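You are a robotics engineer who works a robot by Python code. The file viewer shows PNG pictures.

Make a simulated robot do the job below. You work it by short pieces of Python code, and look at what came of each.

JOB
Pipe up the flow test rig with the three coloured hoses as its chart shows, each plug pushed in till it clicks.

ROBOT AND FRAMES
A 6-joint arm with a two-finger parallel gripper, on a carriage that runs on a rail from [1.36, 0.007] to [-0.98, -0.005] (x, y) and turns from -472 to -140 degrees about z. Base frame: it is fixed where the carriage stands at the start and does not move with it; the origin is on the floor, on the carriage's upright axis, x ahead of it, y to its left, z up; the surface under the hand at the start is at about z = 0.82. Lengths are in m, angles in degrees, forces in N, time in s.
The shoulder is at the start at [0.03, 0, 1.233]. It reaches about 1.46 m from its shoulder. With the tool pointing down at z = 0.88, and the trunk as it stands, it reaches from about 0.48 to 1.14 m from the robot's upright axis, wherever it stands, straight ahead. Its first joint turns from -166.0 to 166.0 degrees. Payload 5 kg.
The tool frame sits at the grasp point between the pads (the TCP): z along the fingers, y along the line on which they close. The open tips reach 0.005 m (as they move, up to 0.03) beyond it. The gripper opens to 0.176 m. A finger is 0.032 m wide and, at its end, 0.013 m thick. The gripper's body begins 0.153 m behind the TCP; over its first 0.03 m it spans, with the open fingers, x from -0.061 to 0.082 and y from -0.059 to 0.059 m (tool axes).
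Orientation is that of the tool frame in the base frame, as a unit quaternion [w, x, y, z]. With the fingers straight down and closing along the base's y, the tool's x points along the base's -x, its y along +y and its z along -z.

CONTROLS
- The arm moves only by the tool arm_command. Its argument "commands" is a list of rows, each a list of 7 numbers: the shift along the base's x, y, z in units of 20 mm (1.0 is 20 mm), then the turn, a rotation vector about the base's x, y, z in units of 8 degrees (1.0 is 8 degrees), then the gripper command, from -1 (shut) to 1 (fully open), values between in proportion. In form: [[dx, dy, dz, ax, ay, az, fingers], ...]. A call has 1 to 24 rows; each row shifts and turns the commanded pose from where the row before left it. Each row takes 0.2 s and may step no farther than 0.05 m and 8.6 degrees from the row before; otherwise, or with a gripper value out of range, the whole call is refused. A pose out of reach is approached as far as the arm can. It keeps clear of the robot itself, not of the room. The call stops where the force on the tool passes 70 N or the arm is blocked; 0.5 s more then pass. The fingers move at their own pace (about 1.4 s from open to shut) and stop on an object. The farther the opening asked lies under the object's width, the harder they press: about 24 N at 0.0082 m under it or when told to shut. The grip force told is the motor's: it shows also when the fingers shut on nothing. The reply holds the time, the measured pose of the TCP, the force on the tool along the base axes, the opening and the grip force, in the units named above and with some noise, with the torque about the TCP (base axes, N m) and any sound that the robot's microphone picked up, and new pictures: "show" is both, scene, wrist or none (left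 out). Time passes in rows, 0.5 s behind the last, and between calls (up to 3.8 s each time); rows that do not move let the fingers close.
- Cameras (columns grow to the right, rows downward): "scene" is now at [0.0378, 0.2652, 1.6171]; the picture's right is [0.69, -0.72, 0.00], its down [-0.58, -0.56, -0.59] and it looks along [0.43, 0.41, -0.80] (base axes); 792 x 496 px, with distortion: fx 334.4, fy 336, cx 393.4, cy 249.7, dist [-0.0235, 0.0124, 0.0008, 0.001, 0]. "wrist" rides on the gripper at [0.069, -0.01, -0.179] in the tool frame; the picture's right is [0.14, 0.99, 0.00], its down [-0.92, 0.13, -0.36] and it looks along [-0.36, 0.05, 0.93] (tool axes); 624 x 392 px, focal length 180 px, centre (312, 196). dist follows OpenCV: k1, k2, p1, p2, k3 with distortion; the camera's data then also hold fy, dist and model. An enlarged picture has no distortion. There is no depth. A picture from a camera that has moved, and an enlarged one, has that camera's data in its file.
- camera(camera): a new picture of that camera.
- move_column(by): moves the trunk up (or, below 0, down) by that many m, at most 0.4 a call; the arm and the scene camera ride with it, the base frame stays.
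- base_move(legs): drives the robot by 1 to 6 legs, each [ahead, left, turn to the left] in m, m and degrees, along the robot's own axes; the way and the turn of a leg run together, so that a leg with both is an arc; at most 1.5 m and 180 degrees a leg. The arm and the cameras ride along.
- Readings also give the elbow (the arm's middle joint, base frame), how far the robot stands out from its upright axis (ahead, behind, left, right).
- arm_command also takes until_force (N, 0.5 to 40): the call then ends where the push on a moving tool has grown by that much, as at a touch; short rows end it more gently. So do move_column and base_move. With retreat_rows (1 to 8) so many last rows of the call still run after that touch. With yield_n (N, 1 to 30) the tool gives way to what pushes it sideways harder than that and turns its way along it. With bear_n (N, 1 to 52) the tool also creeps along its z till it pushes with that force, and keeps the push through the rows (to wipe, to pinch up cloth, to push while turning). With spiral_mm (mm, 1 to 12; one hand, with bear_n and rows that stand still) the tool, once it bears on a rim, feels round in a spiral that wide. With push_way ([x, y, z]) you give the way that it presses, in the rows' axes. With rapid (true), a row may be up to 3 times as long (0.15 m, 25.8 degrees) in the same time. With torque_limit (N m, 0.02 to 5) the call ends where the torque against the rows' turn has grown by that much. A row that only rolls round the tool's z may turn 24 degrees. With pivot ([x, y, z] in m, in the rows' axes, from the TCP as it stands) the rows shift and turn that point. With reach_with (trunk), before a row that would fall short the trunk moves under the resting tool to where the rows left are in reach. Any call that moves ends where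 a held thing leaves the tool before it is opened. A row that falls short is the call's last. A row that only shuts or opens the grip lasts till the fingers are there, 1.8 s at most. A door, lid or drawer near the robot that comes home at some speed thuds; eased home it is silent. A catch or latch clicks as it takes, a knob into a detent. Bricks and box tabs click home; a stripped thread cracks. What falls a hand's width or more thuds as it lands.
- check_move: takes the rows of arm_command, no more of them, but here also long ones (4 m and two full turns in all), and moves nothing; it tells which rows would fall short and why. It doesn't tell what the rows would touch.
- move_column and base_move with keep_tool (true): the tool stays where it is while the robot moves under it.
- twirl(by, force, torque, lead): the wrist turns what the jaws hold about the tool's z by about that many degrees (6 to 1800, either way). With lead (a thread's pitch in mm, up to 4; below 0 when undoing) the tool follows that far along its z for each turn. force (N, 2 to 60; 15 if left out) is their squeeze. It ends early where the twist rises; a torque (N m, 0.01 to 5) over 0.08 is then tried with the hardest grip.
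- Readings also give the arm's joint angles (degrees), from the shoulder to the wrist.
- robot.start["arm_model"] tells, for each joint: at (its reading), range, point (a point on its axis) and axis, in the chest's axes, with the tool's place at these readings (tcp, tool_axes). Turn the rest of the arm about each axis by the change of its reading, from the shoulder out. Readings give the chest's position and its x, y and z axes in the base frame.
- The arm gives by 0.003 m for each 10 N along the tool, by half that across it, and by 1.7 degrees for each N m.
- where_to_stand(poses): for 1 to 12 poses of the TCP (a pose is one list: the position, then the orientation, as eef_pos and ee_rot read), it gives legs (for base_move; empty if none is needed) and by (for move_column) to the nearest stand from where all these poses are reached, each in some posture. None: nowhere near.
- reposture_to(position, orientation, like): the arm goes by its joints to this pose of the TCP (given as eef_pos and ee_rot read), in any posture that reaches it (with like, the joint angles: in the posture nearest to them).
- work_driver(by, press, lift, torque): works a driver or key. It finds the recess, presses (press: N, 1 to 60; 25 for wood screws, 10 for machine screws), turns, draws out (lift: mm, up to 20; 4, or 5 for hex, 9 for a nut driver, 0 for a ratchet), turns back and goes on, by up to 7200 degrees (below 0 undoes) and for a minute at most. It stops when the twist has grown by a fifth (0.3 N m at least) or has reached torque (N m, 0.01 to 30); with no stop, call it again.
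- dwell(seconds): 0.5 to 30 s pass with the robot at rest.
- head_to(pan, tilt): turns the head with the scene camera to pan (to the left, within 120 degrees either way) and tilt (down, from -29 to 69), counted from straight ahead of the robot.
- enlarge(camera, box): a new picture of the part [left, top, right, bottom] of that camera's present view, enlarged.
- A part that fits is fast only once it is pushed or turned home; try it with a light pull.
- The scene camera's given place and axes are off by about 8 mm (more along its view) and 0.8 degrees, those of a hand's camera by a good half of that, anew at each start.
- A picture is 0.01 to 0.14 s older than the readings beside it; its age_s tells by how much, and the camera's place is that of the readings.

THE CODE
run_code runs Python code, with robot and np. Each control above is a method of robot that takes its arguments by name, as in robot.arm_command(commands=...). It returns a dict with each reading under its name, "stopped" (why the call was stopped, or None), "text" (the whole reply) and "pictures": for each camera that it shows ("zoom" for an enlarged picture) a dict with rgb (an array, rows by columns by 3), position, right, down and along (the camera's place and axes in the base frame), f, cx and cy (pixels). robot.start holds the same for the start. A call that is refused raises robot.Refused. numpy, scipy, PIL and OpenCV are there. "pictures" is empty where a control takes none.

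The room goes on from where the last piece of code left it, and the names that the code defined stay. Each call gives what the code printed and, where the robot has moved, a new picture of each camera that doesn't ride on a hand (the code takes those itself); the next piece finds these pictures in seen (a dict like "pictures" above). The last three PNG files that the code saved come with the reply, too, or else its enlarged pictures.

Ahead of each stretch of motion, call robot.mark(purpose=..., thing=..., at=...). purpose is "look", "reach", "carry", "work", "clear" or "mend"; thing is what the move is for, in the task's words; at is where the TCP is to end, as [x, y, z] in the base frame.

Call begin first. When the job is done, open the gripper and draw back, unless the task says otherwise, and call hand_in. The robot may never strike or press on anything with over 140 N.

Request:
begin()

```text
The code runs in /workdir/runs/start0.
time: 0.0
eef_pos: [0.5217, 0.4785, 1.1802]
ee_rot: [0.001, 0.0, 1.0, 0.0]
force: [-0.1, -0.1, 0.2]
ft_torque: [0.01, 0.02, -0.03]
width: 0.1759
grasp_force: 0.0
joint angles: [-44.3, 24.9, 0.0, 108.6, 0.0, 46.5, 44.3]
elbow: [0.2549, 0.2207, 1.8006]
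trunk travel left (down, up): [-0.2, 0.15]
robot x, y, heading: [-0.0005, 0.0012, -0.0]
stands out: [1.591, 1.211, 0.599, 0.247]
chest position: [-0.0002, 0.0008, 1.2324]
chest axes: [[1.0, 0.0, 0.0], [0.0, 1.0, 0.0], [0.0, 0.0, 1.0]]
head pan, tilt: [43.7, 53.5]
at 0 s; pictures: scene
```

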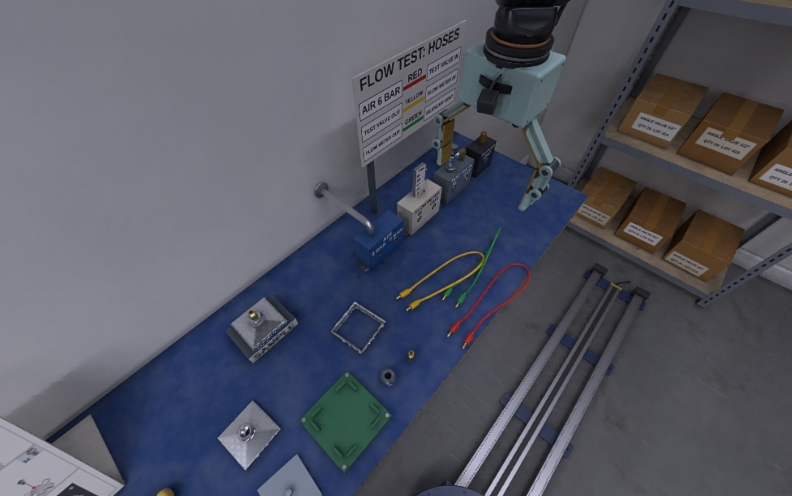

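```python
import json
from PIL import Image
s=robot.start
print({k:v for k,v in s.items() if k not in('pictures',)})
def save(p,name):
    Image.fromarray(p['rgb']).save(name)
r=robot.enlarge(camera='scene',box=[340,10,480,170]); save(r['pictures']['zoom'],'a.png'); print({k:v for k,v in r['pictures']['zoom'].items() if k!='rgb'}, r['pictures']['zoom']['rgb'].shape)
r=robot.enlarge(camera='scene',box=[340,120,520,280]); save(r['pictures']['zoom'],'b.png')
r=robot.camera(camera='wrist'); save(r['pictures']['wrist'],'c.png'); print({k:v for k,v in r['pictures']['wrist'].items() if k!='rgb'})
```

```text
{'stopped': None, 'text': 'time: 0.0\neef_pos: [0.5217, 0.4785, 1.1802]\nee_rot: [0.001, 0.0, 1.0, 0.0]\nforce: [-0.1, -0.1, 0.2]\nft_torque: [0.01, 0.02, -0.03]\nwidth: 0.1759\ngrasp_force: 0.0\njoint angles: [-44.3, 24.9, 0.0, 108.6, 0.0, 46.5, 44.3]\nelbow: [0.2549, 0.2207, 1.8006]\ntrunk travel left (down, up): [-0.2, 0.15]\nrobot x, y, heading: [-0.0005, 0.0012, -0.0]\nstands out: [1.591, 1.211, 0.599, 0.247]\nchest position: [-0.0002, 0.0008, 1.2324]\nchest axes: [[1.0, 0.0, 0.0], [0.0, 1.0, 0.0], [0.0, 0.0, 1.0]]\nhead pan, tilt: [43.7, 53.5]', 'time': 0.0, 'eef_pos': [0.5217, 0.4785, 1.1802], 'ee_rot': [0.001, 0.0, 1.0, 0.0], 'force': [-0.1, -0.1, 0.2], 'ft_torque': [0.01, 0.02, -0.03], 'width': 0.1759, 'grasp_force': 0.0, 'joint angles': [-44.3, 24.9, 0.0, 108.6, 0.0, 46.5, 44.3], 'elbow': [0.2549, 0.2207, 1.8006], 'trunk travel left (down, up)': [-0.2, 0.15], 'robot x, y, heading': [-0.0005, 0.0012, -0.0], 'stands out': [1.591, 1.211, 0.599, 0.247], 'chest position': [-0.0002, 0.0008, 1.2324], 'chest axes': [[1.0, 0.0, 0.0], [0.0, 1.0, 0.0], [0.0, 0.0, 1.0]], 'head pan, tilt': [43.7, 53.5], 'arm_model': {'at': [-44.28, 24.85, 0.0, 108.62, 0.0, 46.52, 44.27], 'range':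 [[-164.0, 164.0], [-84.0, 118.0], [0.0, 0.0], [2.0, 147.0], [-164.0, 164.0], [-115.0, 115.0], [-172.0, 172.0]], 'point': [[0.03, 0.0, -0.178], [0.03, 0.0, 0.0], [0.0887, 0.0572, 0.1768], [0.2547, 0.2191, 0.5705], [0.3551, 0.317, 0.4996], [0.5213, 0.4791, 0.2796], [0.5213, 0.4791, 0.2096]], 'axis': [[0.0, 0.0, -1.0], [-0.6981, 0.716, 0.0], [0.0, 0.0, 0.0], [-0.6981, 0.716, 0.0], [0.5196, 0.5067, -0.688], [-0.6982, 0.7159, 0.0], [0.0001, 0.0, -1.0]], 'slides': [False, False, False, False, False, False, False], 'tcp': [0.5213, 0.4791, -0.0534], 'tool_axes': [[-1.0, -0.0001, -0.0001], [-0.0001, 1.0, 0.0], [0.0001, 0.0, -1.0]]}}
{'position': array([0.0378, 0.2652, 1.6171]), 'right': array([ 0.6908, -0.723 ,  0.    ]), 'down': array([-0.5812, -0.5553, -0.5949]), 'along': array([ 0.4301,  0.4109, -0.8038]), 'f': 1029.8, 'cx': 344.9, 'cy': 742.8, 'age_s': 0.054} (498, 792, 3)
{'position': array([0.4518, 0.4694, 1.359 ]), 'right': array([-1.369e-01,  9.906e-01,  4.000e-04]), 'down': array([0.9231, 0.1274, 0.3628]), 'along': array([ 0.3593,  0.0501, -0.9319]), 'f': 180.2, 'cx': 312.0, 'cy': 196.0, 'age_s': 0.045}
at 0 s; pictures: a.png, b.png, c.png
```

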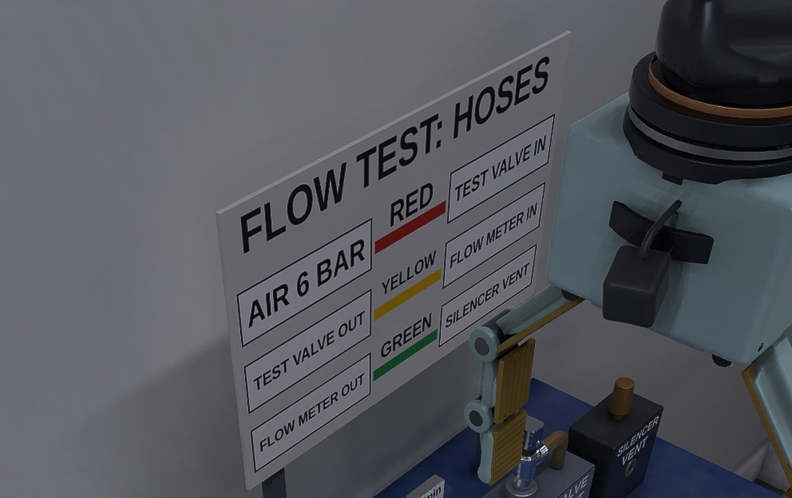

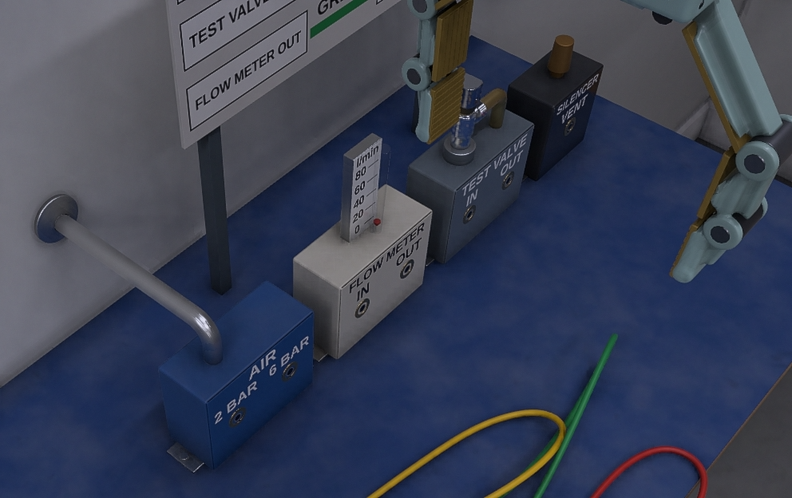

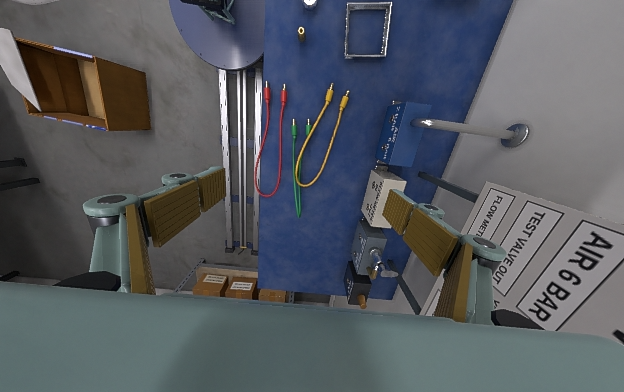

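```python
P={}
def zoom(cam,box,name):
    r=robot.enlarge(camera=cam,box=box); p=r['pictures']['zoom']; save(p,name+'.png'); P[name]=p
    print(name,p['rgb'].shape,{k:v for k,v in p.items() if k!='rgb'})
    return p
zoom('scene',[385,215,545,360],'s_h')
zoom('scene',[385,270,505,360],'s_p')
zoom('wrist',[240,70,370,160],'w_p')
```

```text
s_h (498, 792, 3) {'position': array([0.0378, 0.2652, 1.6171]), 'right': array([ 0.6908, -0.723 ,  0.    ]), 'down': array([-0.5812, -0.5553, -0.5949]), 'along': array([ 0.4301,  0.4109, -0.8038]), 'f': 1149.2, 'cx': 148.9, 'cy': 119.3, 'age_s': 0.054}
s_p (498, 792, 3) {'position': array([0.0378, 0.2652, 1.6171]), 'right': array([ 0.6908, -0.723 ,  0.    ]), 'down': array([-0.5812, -0.5553, -0.5949]), 'along': array([ 0.4301,  0.4109, -0.8038]), 'f': 1854.8, 'cx': 109.0, 'cy': -112.4, 'age_s': 0.054}
w_p (392, 624, 3) {'position': array([0.4518, 0.4694, 1.359 ]), 'right': array([-1.369e-01,  9.906e-01,  4.000e-04]), 'down': array([0.9231, 0.1274, 0.3628]), 'along': array([ 0.3593,  0.0501, -0.9319]), 'f': 784.8, 'cx': 342.5, 'cy': 548.8, 'age_s': 0.045}
at 0 s; pictures: s_h.png, s_p.png, w_p.png
```

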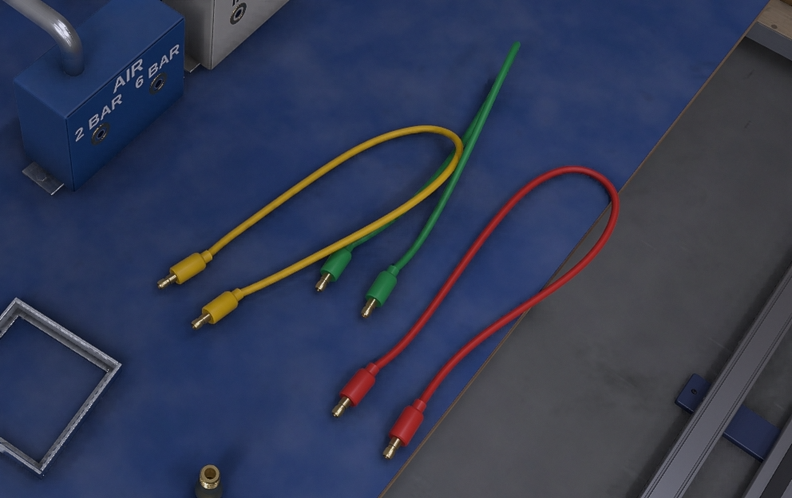

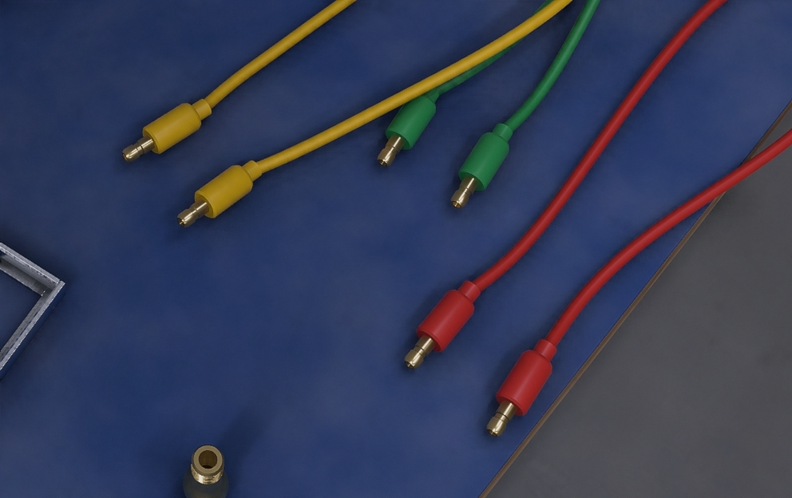

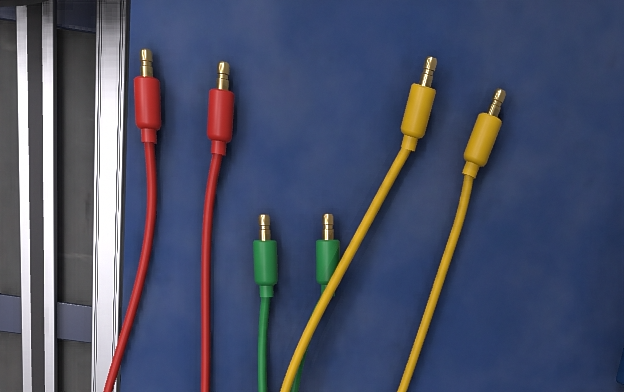

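```python
def ray(p,u,v):
    d=p['along']+p['right']*(u-p['cx'])/p['f']+p['down']*(v-p['cy'])/p['f']
    return np.array(p['position']),d/np.linalg.norm(d)
def onz(p,u,v,z):
    o,d=ray(p,u,v); return o+d*(z-o[2])/d[2]
def tri(obs):
    A=np.zeros((3,3));b=np.zeros(3);rs=[]
    for p,u,v in obs:
        o,d=ray(p,u,v);M=np.eye(3)-np.outer(d,d);A+=M;b+=M@o;rs.append((o,M))
    x=np.linalg.solve(A,b)
    return x,[np.linalg.norm(M@(x-o)) for o,M in rs]
def proj(p,X):
    d=np.array(X)-p['position'];z=d@p['along']
    return np.array([p['cx']+p['f']*(d@p['right'])/z,p['cy']+p['f']*(d@p['down'])/z])
np.set_printoptions(precision=4,suppress=True)
tips={'r1':((492,434),(147,49)),'r2':((409,366),(223,62)),'g1':((456,205),(264,214)),'g2':((382,163),(328,214)),'y1':((180,223),(432,57)),'y2':((125,157),(502,90))}
backs={'r1':((549,343),(149,142)),'r2':((473,285),(218,154)),'g1':((506,127),(266,297)),'y1':((258,167),(407,150)),'y2':((208,105),(468,176))}
for k,(a,b) in tips.items(): print(k,tri([(P['s_p'],*a),(P['w_p'],*b)]))
for k,(a,b) in backs.items(): print(k,tri([(P['s_p'],*a),(P['w_p'],*b)]))
zoom('wrist',[240,140,370,230],'w_h')
zoom('wrist',[340,90,440,200],'w_r1')
zoom('wrist',[330,190,420,320],'w_r2')
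```

```text
r1 (array([0.3624, 0.3434, 0.8272]), [np.float64(0.001098907244987117), np.float64(0.001098907244987213)])
r2 (array([0.3624, 0.3882, 0.8264]), [np.float64(0.0017410113527229663), np.float64(0.0017410113527230057)])
g1 (array([0.4405, 0.4208, 0.8266]), [np.float64(0.0023562383735884884), np.float64(0.002356238373588581)])
g2 (array([0.435 , 0.4605, 0.8239]), [np.float64(0.002417662658817998), np.float64(0.0024176626588178446)])
y1 (array([0.3433, 0.5091, 0.8262]), [np.float64(0.001566943718249905), np.float64(0.001566943718249792)])
y2 (array([0.3531, 0.5541, 0.8196]), [np.float64(0.0013460598608677817), np.float64(0.0013460598608678056)])
r1 (array([0.4109, 0.3488, 0.8338]), [np.float64(0.001634139535611254), np.float64(0.0016341395356113315)])
r2 (array([0.4113, 0.3901, 0.831 ]), [np.float64(0.0020510897817368604), np.float64(0.0020510897817368006)])
g1 (array([0.489 , 0.4278, 0.83  ]), [np.float64(0.0028064359498507236), np.float64(0.002806435949850749)])
y1 (array([0.3928, 0.5032, 0.8217]), [np.float64(0.001776666377744239), np.float64(0.0017766663777441074)])
y2 (array([0.4018, 0.5433, 0.8211]), [np.float64(0.0019186162883069668), np.float64(0.001918616288306827)])
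w_h (392, 624, 3) {'position': array([0.4518, 0.4694, 1.359 ]), 'right': array([-0.1369,  0.9906,  0.0004]), 'down': array([0.9231, 0.1274, 0.3628]), 'along': array([ 0.3593,  0.0501, -0.9319]), 'f': 784.8, 'cx': 342.5, 'cy': 243.9, 'age_s': 0.045}
w_r1 (392, 624, 3) {'position': array([0.4518, 0.4694, 1.359 ]), 'right': array([-0.1369,  0.9906,  0.0004]), 'down': array([0.9231, 0.1274, 0.3628]), 'along': array([ 0.3593,  0.0501, -0.9319]), 'f': 642.1, 'cx': 34.0, 'cy': 377.7, 'age_s': 0.045}
w_r2 (392, 624, 3) {'position': array([0.4518, 0.4694, 1.359 ]), 'right': array([-0.1369,  0.9906,  0.0004]), 'down': array([0.9231, 0.1274, 0.3628]), 'along': array([ 0.3593,  0.0501, -0.9319]), 'f': 543.3, 'cx': 122.0, 'cy': 18.1, 'age_s': 0.045}
at 0 s; pictures: w_h.png, w_r1.png, w_r2.png
```

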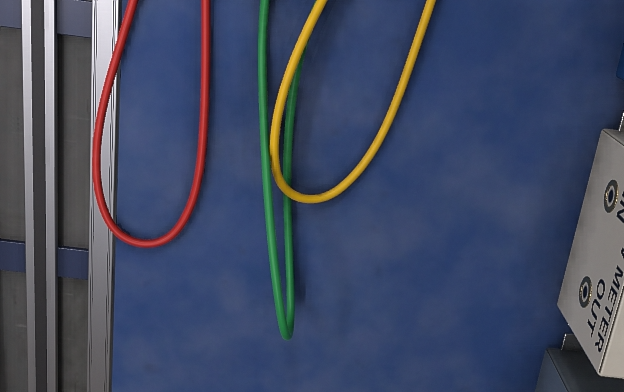

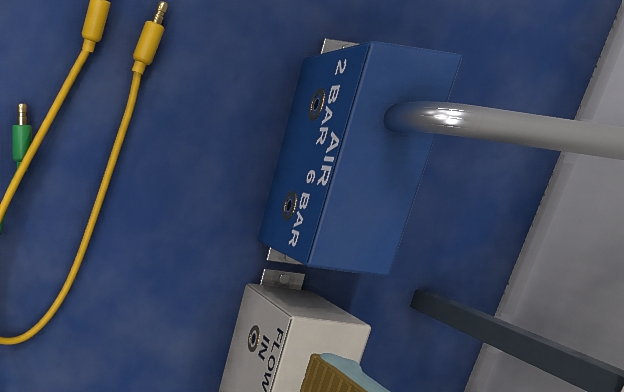

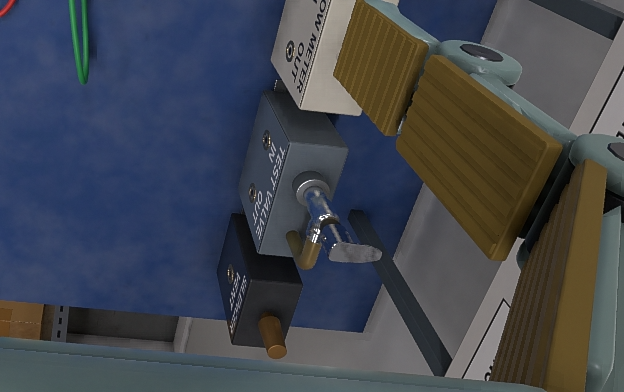

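```python
zoom('scene',[350,205,420,275],'s_r1')
zoom('scene',[392,175,462,240],'s_r2')
zoom('scene',[430,130,505,205],'s_r3')
```

```text
s_r1 (498, 792, 3) {'position': array([0.0378, 0.2652, 1.6171]), 'right': array([ 0.6908, -0.723 ,  0.    ]), 'down': array([-0.5812, -0.5553, -0.5949]), 'along': array([ 0.4301,  0.4109, -0.8038]), 'f': 2388.5, 'cx': 456.2, 'cy': 318.1, 'age_s': 0.054}
s_r2 (498, 792, 3) {'position': array([0.0378, 0.2652, 1.6171]), 'right': array([ 0.6908, -0.723 ,  0.    ]), 'down': array([-0.5812, -0.5553, -0.5949]), 'along': array([ 0.4301,  0.4109, -0.8038]), 'f': 2568.7, 'cx': 137.4, 'cy': 572.0, 'age_s': 0.054}
s_r3 (498, 792, 3) {'position': array([0.0378, 0.2652, 1.6171]), 'right': array([ 0.6908, -0.723 ,  0.    ]), 'down': array([-0.5812, -0.5553, -0.5949]), 'along': array([ 0.4301,  0.4109, -0.8038]), 'f': 2215.0, 'cx': -96.6, 'cy': 793.1, 'age_s': 0.054}
at 0 s; pictures: s_r1.png, s_r2.png, s_r3.png
```

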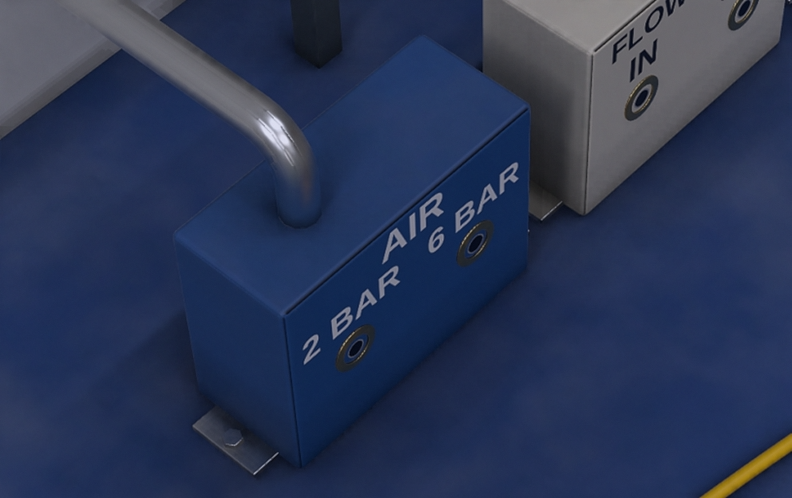

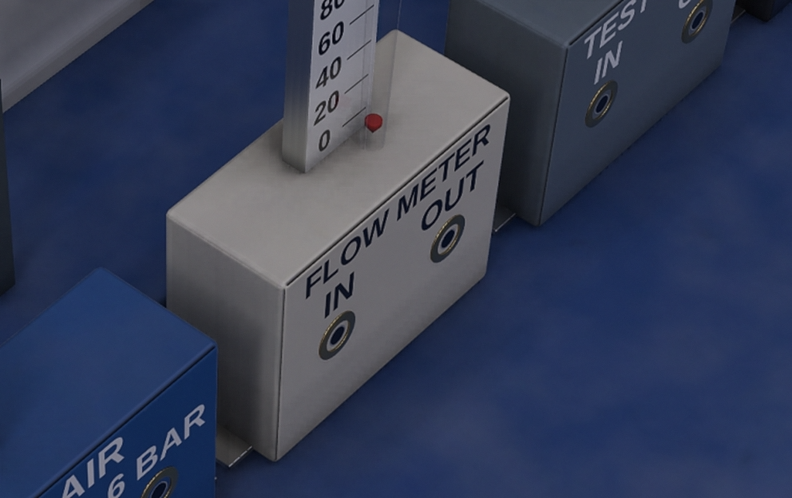

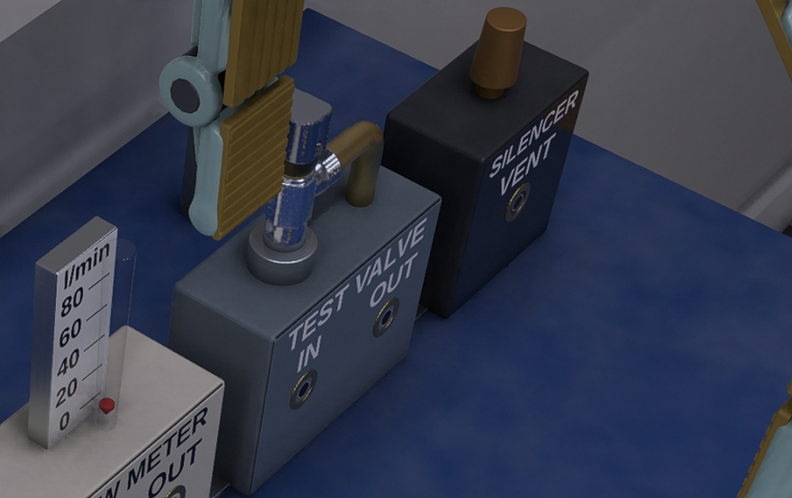

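```python
ports={'2bar':[(P['s_r1'],355,348),(P['w_r1'],317,104)],
'6bar':[(P['s_r1'],476,243),(P['w_r1'],290,205)],
'fin':[(P['s_r2'],337,335),(P['w_r1'],253,339)],
'fout':[(P['s_r2'],448,238),(P['w_r2'],290,51)],
'vin':[(P['s_r3'],303,388),(P['w_r2'],267,141)],
'vout':[(P['s_r3'],386,317),(P['w_r2'],252,190)],
'sil':[(P['s_r3'],518,203),(P['w_r2'],230,272)],
'blue_tl':[(P['s_r1'],285,314),(P['w_r1'],371,42)],
'blue_tr':[(P['s_r1'],529,105),(P['w_r1'],307,264)],
'blue_bl':[(P['s_r1'],300,467),(P['w_r1'],304,59)],
'blue_br':[(P['s_r1'],527,268),(P['w_r1'],260,240)],
'blue_btl':[(P['s_r1'],175,234),(P['w_r1'],462,54)],
'blue_btr':[(P['s_r1'],421,35),(P['w_r1'],388,273)],
'fm_tl':[(P['s_r2'],285,284),(P['w_r1'],292,317)],
'fm_bl':[(P['s_r2'],275,461),(P['w_r1'],247,285)],
'sil_tr':[(P['s_r3'],588,72),(P['w_r2'],232,345)],
'g_apex':[(P['s_h'],517,44),(P['w_h'],288,338)],
}
for k,o in ports.items(): print(k,tri(o))
zoom('scene',[455,215,545,310],'s_l')
```

```text
2bar (array([0.4076, 0.6717, 0.855 ]), [np.float64(0.0016023361420585338), np.float64(0.001602336142058253)])
6bar (array([0.479 , 0.673 , 0.8545]), [np.float64(0.002211628901093301), np.float64(0.00221162890109331)])
fin (array([0.5878, 0.6761, 0.8512]), [np.float64(0.004044939406377866), np.float64(0.00404493940637784)])
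fout (array([0.658 , 0.6765, 0.8533]), [np.float64(0.004605552928629357), np.float64(0.004605552928629739)])
vin (array([0.7664, 0.6795, 0.8529]), [np.float64(0.005932142743197558), np.float64(0.005932142743197415)])
vout (array([0.8156, 0.669 , 0.8747]), [np.float64(0.006252515353356667), np.float64(0.006252515353356631)])
sil (array([0.9006, 0.6563, 0.9052]), [np.float64(0.006671857490482373), np.float64(0.006671857490482256)])
blue_tl (array([0.3735, 0.6719, 0.9108]), [np.float64(0.0011522378744100725), np.float64(0.0011522378744101781)])
blue_tr (array([0.5138, 0.6766, 0.9066]), [np.float64(0.0031549350125779935), np.float64(0.0031549350125779653)])
blue_bl (array([0.3737, 0.6713, 0.8073]), [np.float64(0.0016595604525560207), np.float64(0.0016595604525560495)])
blue_br (array([0.5136, 0.6755, 0.8038]), [np.float64(0.0018110094632742284), np.float64(0.0018110094632741772)])
blue_btl (array([0.3719, 0.7312, 0.9085]), [np.float64(0.000548674596684748), np.float64(0.0005486745966846487)])
blue_btr (array([0.5129, 0.7365, 0.9037]), [np.float64(0.0023677956884659815), np.float64(0.0023677956884659147)])
fm_tl (array([0.5526, 0.6768, 0.9076]), [np.float64(0.0034397367222273453), np.float64(0.00343973672222742)])
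fm_bl (array([0.553 , 0.6762, 0.8032]), [np.float64(0.0032323932317874535), np.float64(0.0032323932317875597)])
sil_tr (array([0.8873, 0.6353, 1.0016]), [np.float64(0.0066948862577129445), np.float64(0.006694886257713369)])
g_apex (array([0.7082, 0.4708, 0.8777]), [np.float64(0.004419599247251927), np.float64(0.004419599247251987)])
s_l (498, 792, 3) {'position': array([0.0378, 0.2652, 1.6171]), 'right': array([ 0.6908, -0.723 ,  0.    ]), 'down': array([-0.5812, -0.5553, -0.5949]), 'along': array([ 0.4301,  0.4109, -0.8038]), 'f': 1754.5, 'cx': -164.6, 'cy': 182.3, 'age_s': 0.054}
at 0 s; pictures: s_l.png
```

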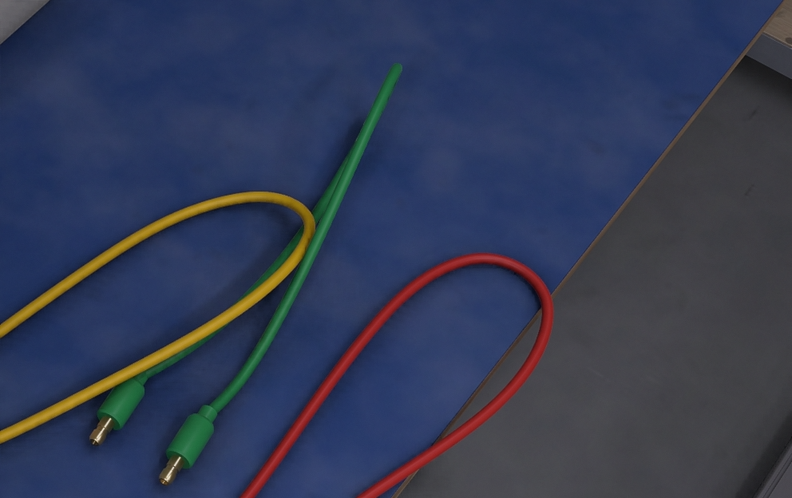

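```python
import cv2
from scipy.spatial.transform import Rotation as Rot
def q2R(q): return Rot.from_quat([q[1],q[2],q[3],q[0]]).as_matrix()
def R2q(R):
    q=Rot.from_matrix(R).as_quat(); return [q[3],q[0],q[1],q[2]]
def Rpsi(psi,tilt=0):
    return Rot.from_euler('z',psi,degrees=True).as_matrix()@np.diag([-1.,1,-1])@Rot.from_euler('y',tilt,degrees=True).as_matrix()
def mosaic(cam,box,S):
    # a pinhole picture of box at S times
    W,H=(624,392) if cam=='wrist' else (792,496)
    f0,cx0,cy0=(180.2,312.,196.) if cam=='wrist' else (335.,393.4,249.7)
    tw,th=W/S,H/S
    l,t,r_,b=box
    nx=max(1,int(np.ceil((r_-l-tw)/(tw*0.92)))+1); ny=max(1,int(np.ceil((b-t-th)/(th*0.92)))+1)
    F=f0*S; CX=(cx0-l)*S; CY=(cy0-t)*S
    out=np.zeros((int((b-t)*S),int((r_-l)*S),3),np.uint8)
    for y in (np.linspace(t,b-th,ny) if ny>1 else [min(max((t+b-th)/2,0),H-th)]):
        for x in (np.linspace(l,r_-tw,nx) if nx>1 else [min(max((l+r_-tw)/2,0),W-tw)]):
            rr=robot.enlarge(camera=cam,box=[int(round(x)),int(round(y)),int(round(x+tw)),int(round(y+th))]); p=rr['pictures']['zoom']
            k=F/p['f']; M=np.array([[k,0,CX-k*p['cx']],[0,k,CY-k*p['cy']]])
            w=cv2.warpAffine(p['rgb'],M,out.shape[1::-1],flags=cv2.INTER_CUBIC)
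            m=np.zeros(p['rgb'].shape[:2],np.uint8); m[2:-2,2:-2]=1
            m=cv2.warpAffine(m,M,out.shape[1::-1],flags=cv2.INTER_NEAREST)>0
            out[m]=w[m]
    q=dict(p); q.update(rgb=out,f=F,cx=CX,cy=CY,cam=cam)
    return q
import time
t0=time.time()
V={}
V['s0']=mosaic('scene',[200,0,600,400],4)
V['w0']=mosaic('wrist',[200,0,624,320],4)
print(time.time()-t0)
save(V['s0'],'s0.png'); save(V['w0'],'w0.png')
r=robot.camera(camera='wrist'); print(r['text'])
poses=[[0.385,0.547,0.855]+R2q(Rpsi(168)),[0.40,0.347,0.855]+R2q(Rpsi(185)),[0.40,0.39,0.855]+R2q(Rpsi(183)),[0.836,0.655,0.893]+R2q(Rpsi(90)),[0.479,0.655,0.893]+R2q(Rpsi(90)),[0.95,0.655,0.893]+R2q(Rpsi(90))]
print(robot.where_to_stand(poses=poses)['text'])
print(robot.where_to_stand(poses=poses[:5])['text'])
```

```text
19.379353284835815
taken
legs: [[0.152, 0.0008, 0.0], [0.0, 0.0, -15.0]]
by: 0.1
legs: [[0.0702, 0.0004, 0.0]]
by: 0.0
at 0 s; pictures: scene, s0.png, w0.png
```

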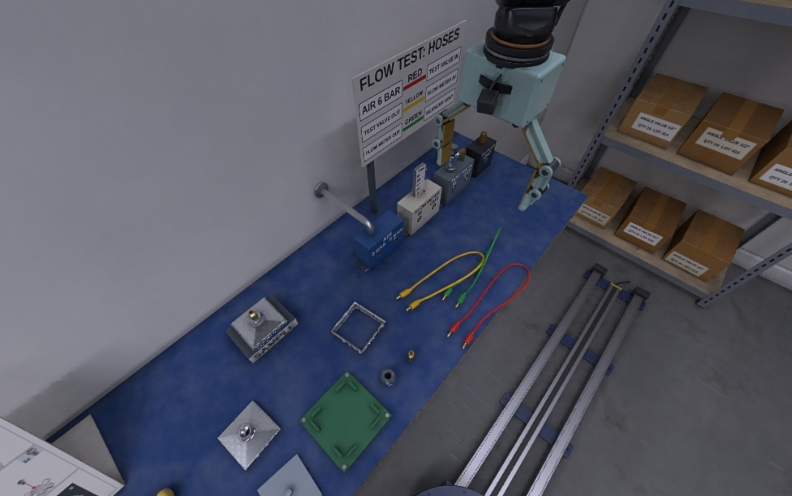

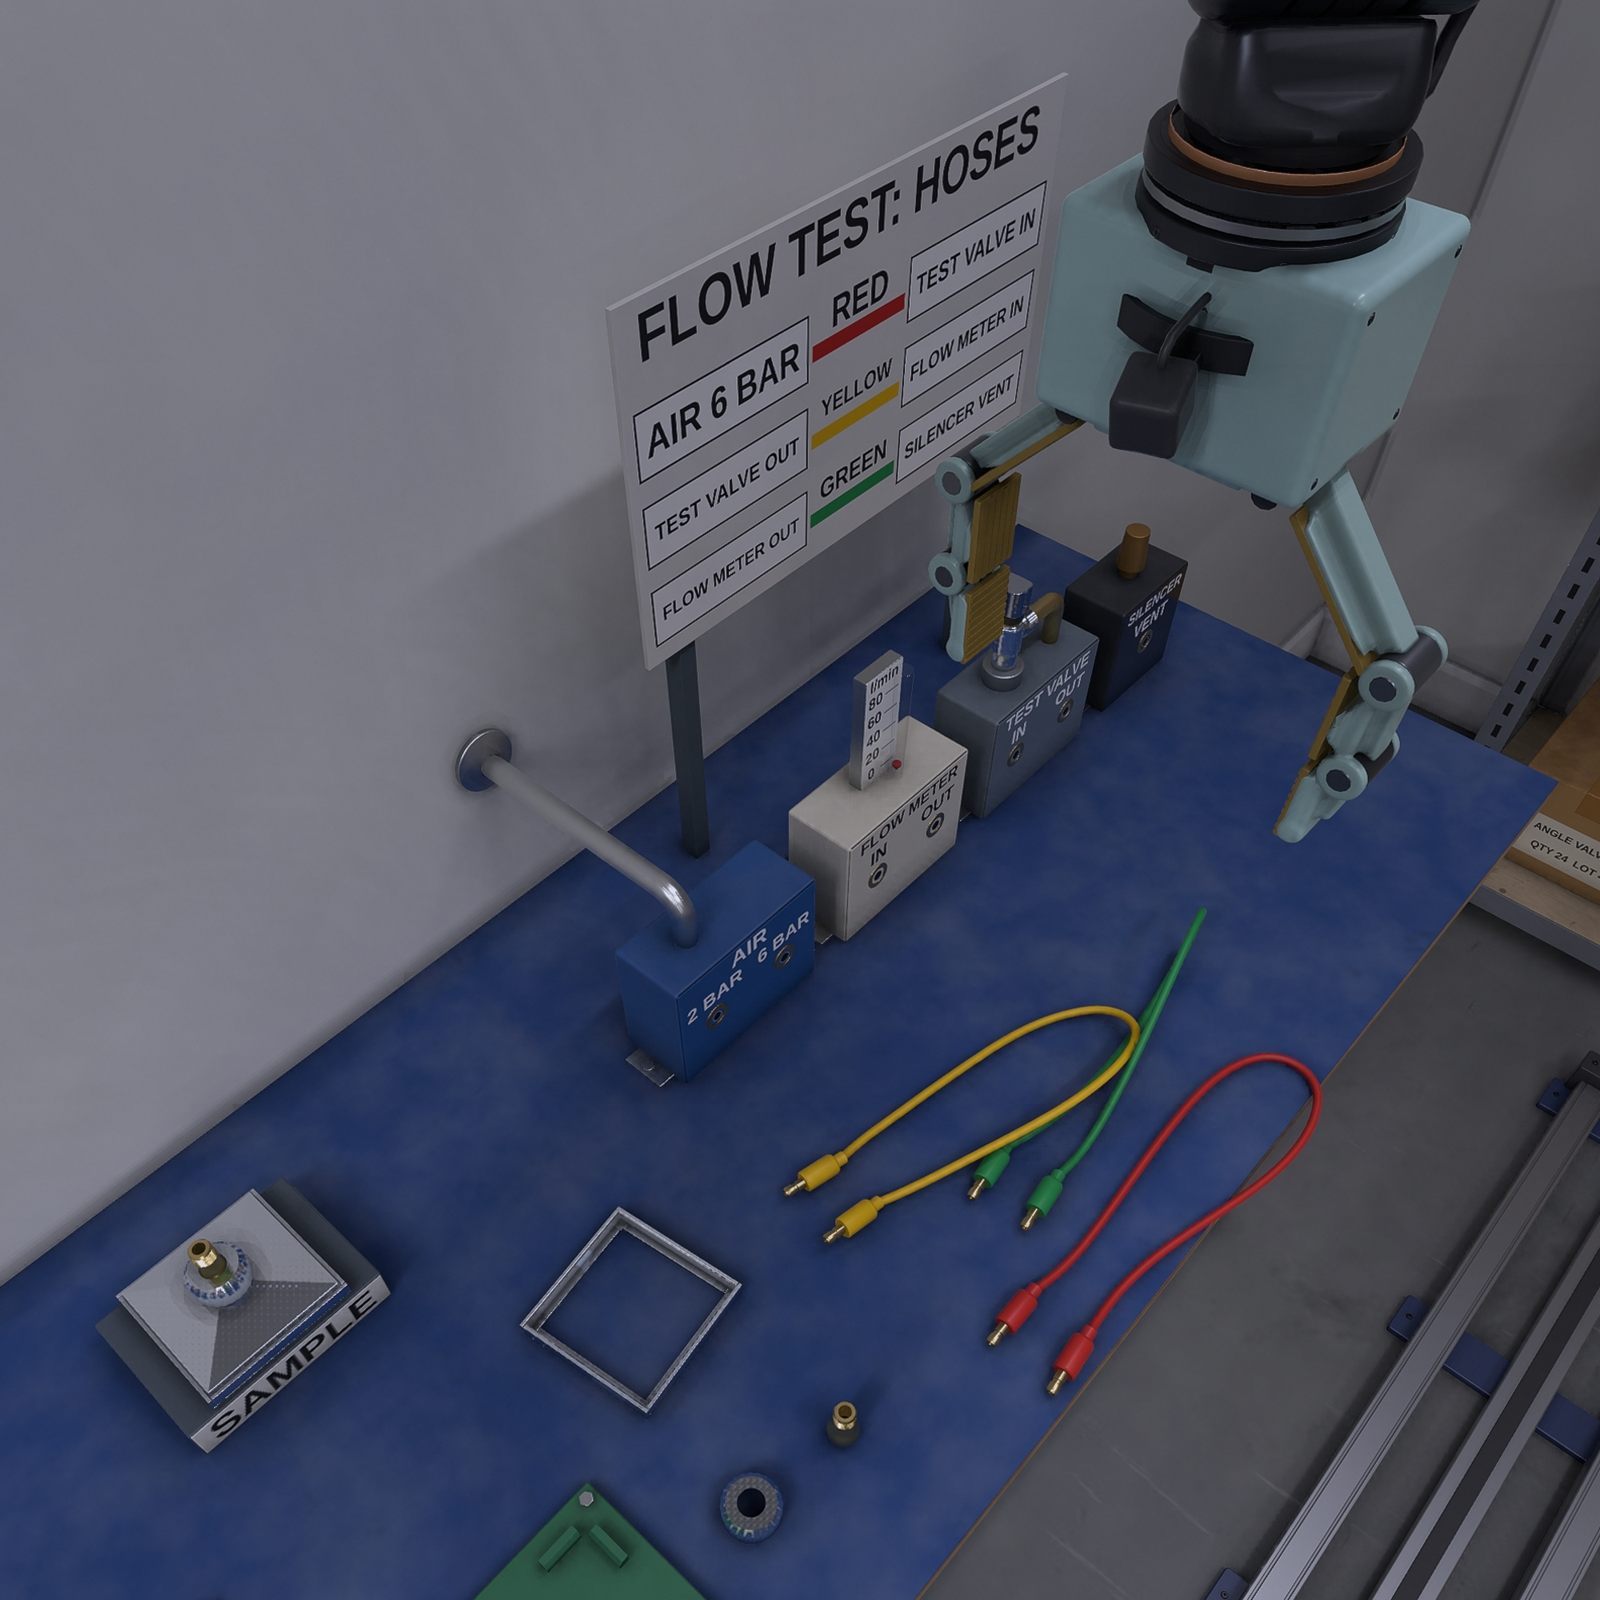

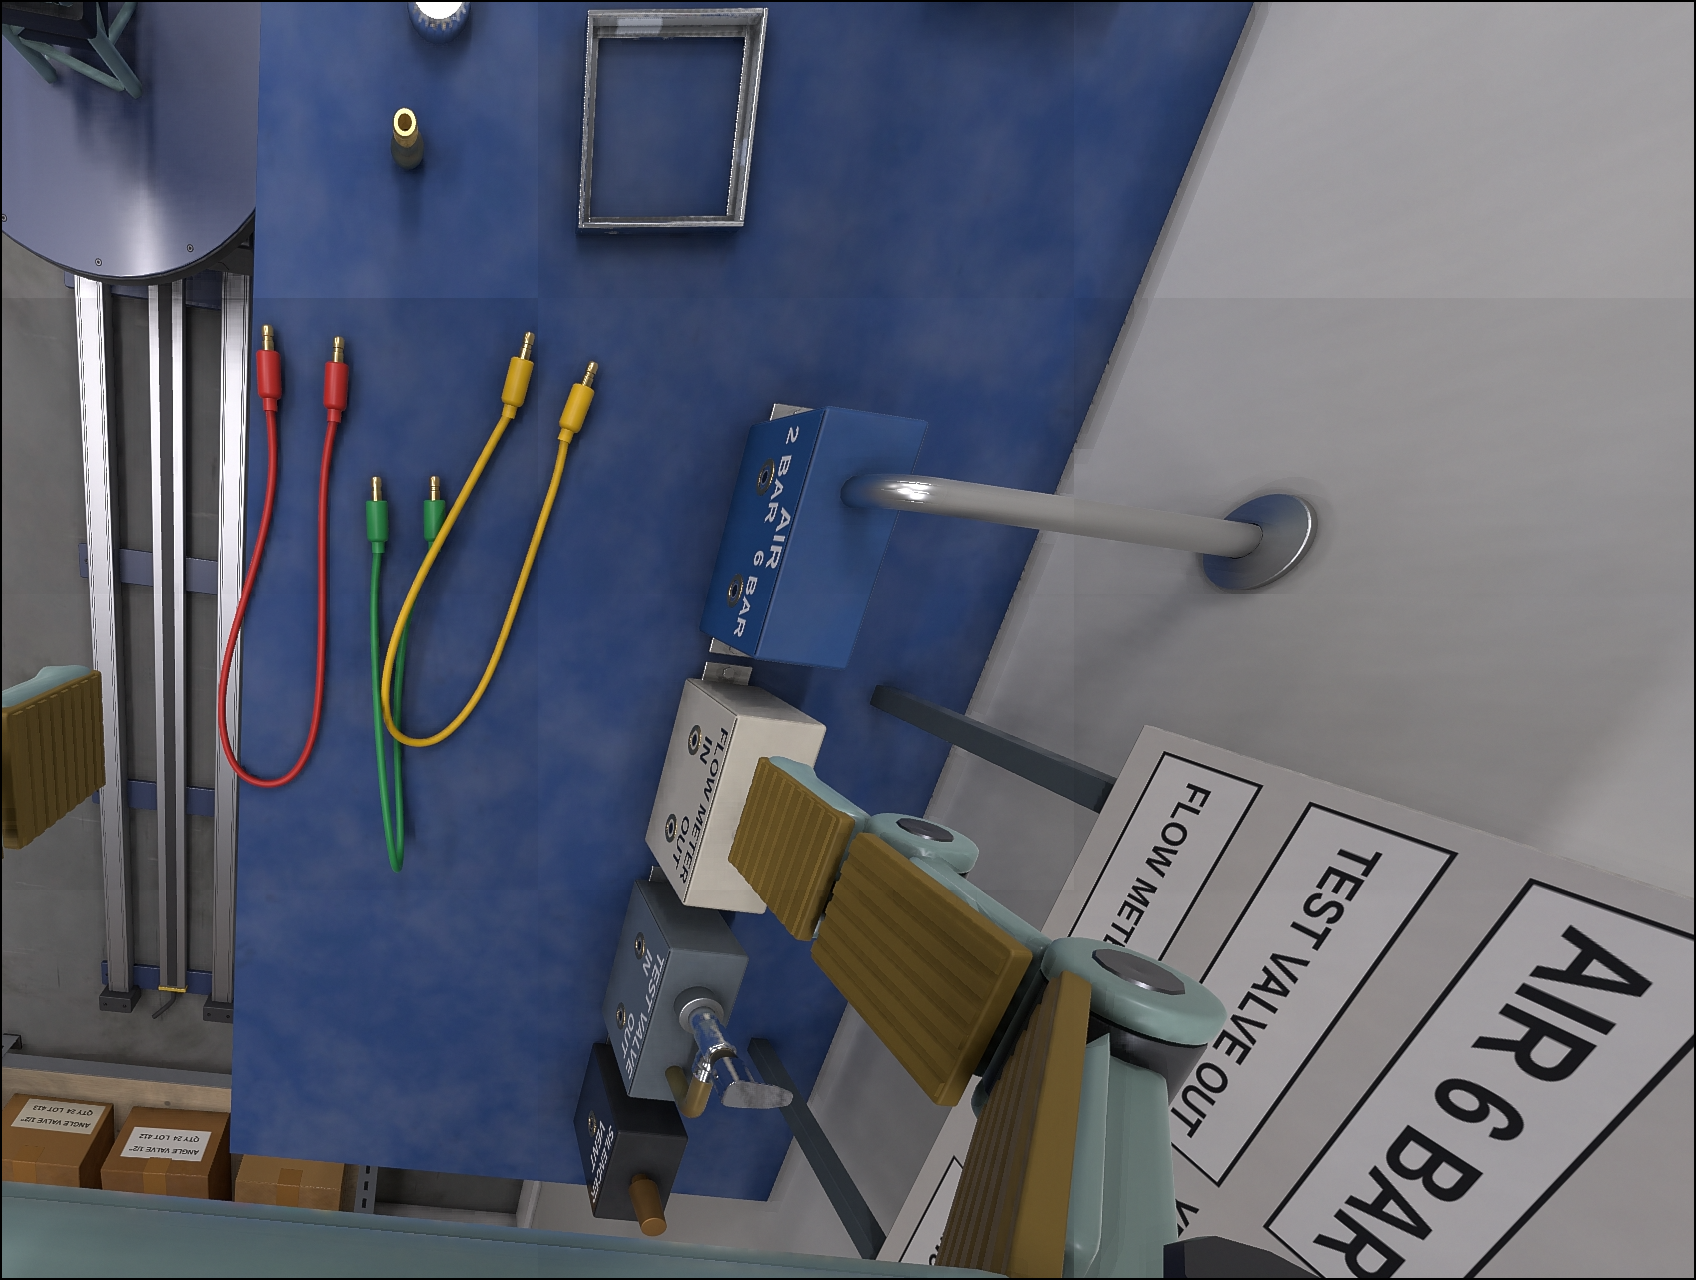

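```python
cur=dict(pos=np.array(s['eef_pos']),R=q2R(s['ee_rot']))
def chk(wps):
    p=cur['pos'].copy();R=cur['R'].copy();rows=[]
    for q,Rq in wps:
        rv=Rot.from_matrix(Rq@R.T).as_rotvec(degrees=True)
        rows.append(list((np.array(q)-p)/0.02)+list(rv/8)+[0]); p=np.array(q);R=Rq
    return robot.check_move(commands=rows)['text']
for x in (0.479,0.766,0.836,0.95):
    print(x,chk([([x,0.655,0.893],Rpsi(90))]))
for q,a in (([0.385,0.547,0.855],168),([0.40,0.347,0.855],185)):
    print(q,chk([([0.45,0.5,1.05],Rpsi(90)),(q,Rpsi(a))]))
```

```text
0.479 every row is in reach
0.766 every row is in reach
0.836 every row is in reach
0.95 would fall short: row 1 (row 1: the arm is stretched; short by 0.008 m and 1.0 degrees; no clear posture reaches the last pose from here; it does with the tool turned by [11.0, -11.0, 0.0] degrees about the base axes; with reach_with the robot looks for a place from which the rows are in reach)
[0.385, 0.547, 0.855] would fall short: row 1, 2 (row 1: the arm would meet the robot's body; short by 0.119 m and 71.0 degrees; another posture of the arm reaches the last pose; with reach_with the robot looks for a place from which the rows are in reach)
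[0.4, 0.347, 0.855] would fall short: row 1, 2 (row 1: the arm would meet the robot's body; short by 0.119 m and 71.0 degrees; another posture of the arm reaches the last pose; with reach_with the robot looks for a place from which the rows are in reach)
at 0 s; pictures: scene
```

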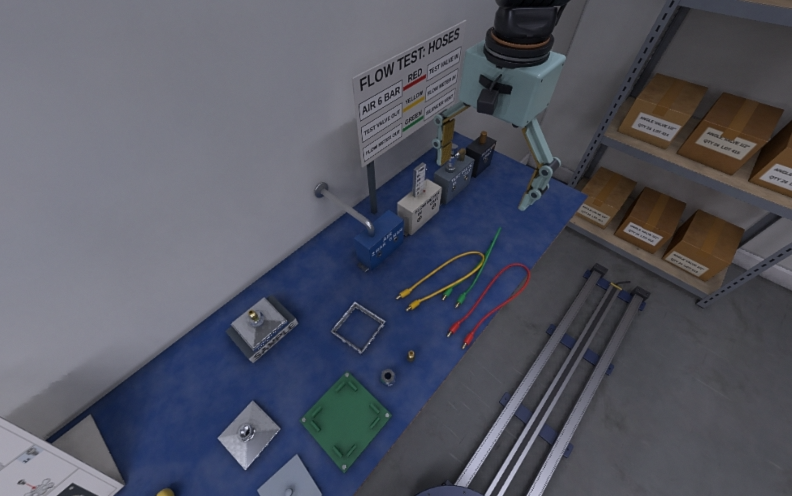

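```python
import re
for z in (0.85,0.95,1.05):
  for r_ in (0.40,0.44,0.48,0.55,0.65,0.75,0.85,1.0):
    azs=list(range(20,81,5))
    w=[([0.03+0.7*np.cos(np.radians(25)),0.7*np.sin(np.radians(25)),1.0],Rpsi(90))]+[([0.03+r_*np.cos(np.radians(a)),r_*np.sin(np.radians(a)),z],Rpsi(90+a)) for a in azs]
    t=chk(w); m=re.search(r'row (\d+): ([^;]*)',t)
    print(z,r_,(([None]+azs)[int(m.group(1))-1],m.group(2)) if m else t)
```

```text
0.85 0.4 (20, 'joint 3 at its end (1 is at the shoulder)')
0.85 0.44 every row is in reach
0.85 0.48 every row is in reach
0.85 0.55 every row is in reach
0.85 0.65 every row is in reach
0.85 0.75 every row is in reach
0.85 0.85 every row is in reach
0.85 1.0 every row is in reach
0.95 0.4 (20, 'joint 3 at its end (1 is at the shoulder)')
0.95 0.44 (60, "the arm would meet the robot's body")
0.95 0.48 (60, "the arm would meet the robot's body")
0.95 0.55 (70, "the arm would meet the robot's body")
0.95 0.65 every row is in reach
0.95 0.75 every row is in reach
0.95 0.85 every row is in reach
0.95 1.0 every row is in reach
1.05 0.4 (20, 'joint 3 at its end (1 is at the shoulder)')
1.05 0.44 (50, "the arm would meet the robot's body")
1.05 0.48 (50, "the arm would meet the robot's body")
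1.05 0.55 (50, "the arm would meet the robot's body")
1.05 0.65 (55, "the arm would meet the robot's body")
1.05 0.75 (75, "the arm would meet the robot's body")
1.05 0.85 every row is in reach
1.05 1.0 every row is in reach
at 0 s; pictures: scene
```

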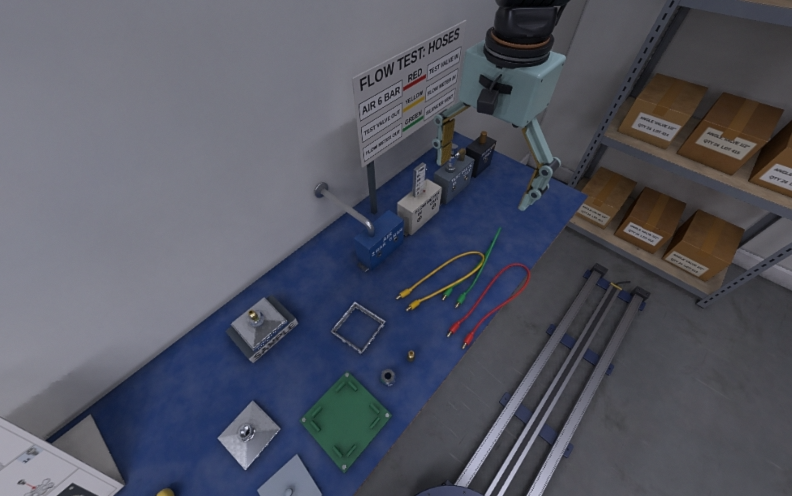

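```python
from scipy.interpolate import PchipInterpolator
st=dict(g=1.0,last=s)
def gw(w): return float(np.clip(w/0.088-1,-1,1))
def upd(r):
    st['last']=r
    cur['pos']=np.array(r['eef_pos']);cur['R']=q2R(r['ee_rot'])
def psi_of(R): return np.degrees(np.arctan2(-R[1,0],-R[0,0]))
def brief(r):
    R=q2R(r['ee_rot'])
    print('t',r['time'],'pos',r['eef_pos'],'psi %.2f'%psi_of(R),'z',R[:,2],'F',r['force'],'T',r['ft_torque'],'w',r['width'],r['grasp_force'],'stop',r['stopped'])
    extra=[l for l in r['text'].split('\n') if not l.startswith(('time','eef_pos','ee_rot','force:','ft_torque','width','grasp_force','elbow','trunk','robot x','stands','chest','head pan'))]
    print('   ',extra)
def plan(wps,g=None,v=0.03,w=7.5,gfrac=(0,1),ease=True):
    # wps: list of (pos, R); smooth path through them
    ps=[cur['pos']]+[np.array(p,float) for p,_ in wps]; Rs=[cur['R']]+[R for _,R in wps]
    rv=[np.zeros(3)]
    seg=[]
    for i in range(1,len(ps)):
        a=Rot.from_matrix(Rs[i]@Rs[i-1].T).as_rotvec(degrees=True); rv.append(a)
        seg.append(max(np.linalg.norm(ps[i]-ps[i-1])/v,np.linalg.norm(a)/w,1e-3))
    T=np.r_[0,np.cumsum(seg)]
    f=PchipInterpolator(T,np.array(ps)) if len(ps)>2 else (lambda t: ps[0]+(ps[1]-ps[0])*t/T[-1])
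    def Rat(t):
        i=min(np.searchsorted(T,t,side='right'),len(T)-1); u=(t-T[i-1])/(T[i]-T[i-1])
        return Rot.from_rotvec(rv[i]*u,degrees=True).as_matrix()@Rs[i-1]
    n=max(1,int(np.ceil(T[-1])))
    if ease and n>=2: wts=np.r_[0.5,np.ones(n-1),0.5]
    else: wts=np.ones(n)
    ts=np.r_[0,np.cumsum(wts)]/wts.sum()*T[-1]
    rows=[];g0=st['g'];g1=g0 if g is None else g
    for k in range(1,len(ts)):
        d=f(ts[k])-f(ts[k-1]); a=Rot.from_matrix(Rat(ts[k])@Rat(ts[k-1]).T).as_rotvec(degrees=True)
        u=np.clip((k/(len(ts)-1)-gfrac[0])/max(gfrac[1]-gfrac[0],1e-6),0,1)
        rows.append([float(x) for x in list(d/0.02)+list(a/8)+[g0+(g1-g0)*u]])
    return rows
def run(rows,check=True,**kw):
    if check and len(rows)<=24:
        t=robot.check_move(commands=rows)['text']
        if 'every row' not in t: print('CHECK:',t); raise RuntimeError(t)
    for i in range(0,len(rows),24):
        r=robot.arm_command(commands=rows[i:i+24],**kw); upd(r); st['g']=rows[min(i+23,len(rows)-1)][6]
        if r['stopped']: break
    brief(r); return r
def go(wps,g=None,v=0.03,w=7.5,gfrac=(0,1),ease=True,**kw): return run(plan(wps,g,v,w,gfrac,ease),**kw)
def wshot(name,box=[0,0,624,320],S=4):
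    V[name]=mosaic('wrist',box,S); V[name]['tcp']=cur['pos'].copy(); V[name]['R']=cur['R'].copy(); save(V[name],name+'.png'); return V[name]
def sshot(name,box,S=4):
    V[name]=mosaic('scene',box,S); V[name]['tcp']=cur['pos'].copy(); V[name]['R']=cur['R'].copy(); save(V[name],name+'.png'); return V[name]
V['w0']['tcp']=cur['pos'].copy();V['w0']['R']=cur['R'].copy()
robot.mark(purpose='reach',thing='yellow hose, first plug',at=[0.385,0.547,0.855])
r=go([([0.47,0.49,1.02],Rpsi(90))],g=gw(0.033))
wshot('w1',[130,0,624,320]); sshot('s1',[330,100,570,370])
```

```text
t 3.3 pos [0.4691, 0.4895, 1.019] psi 90.00 z [ 0.0028 -0.0028 -1.    ] F [0.8, 0.4, -0.1] T [0.05, 0.0, 0.02] w 0.0336 0.0 stop None
    ['joint angles: [-48.2, 33.8, 0.0, 118.4, -0.2, 27.7, -41.7]', "joints allow a turn about the tool's z of: [210.0, -130.0]"]
at 3 s; pictures: scene, w1.png, s1.png
```

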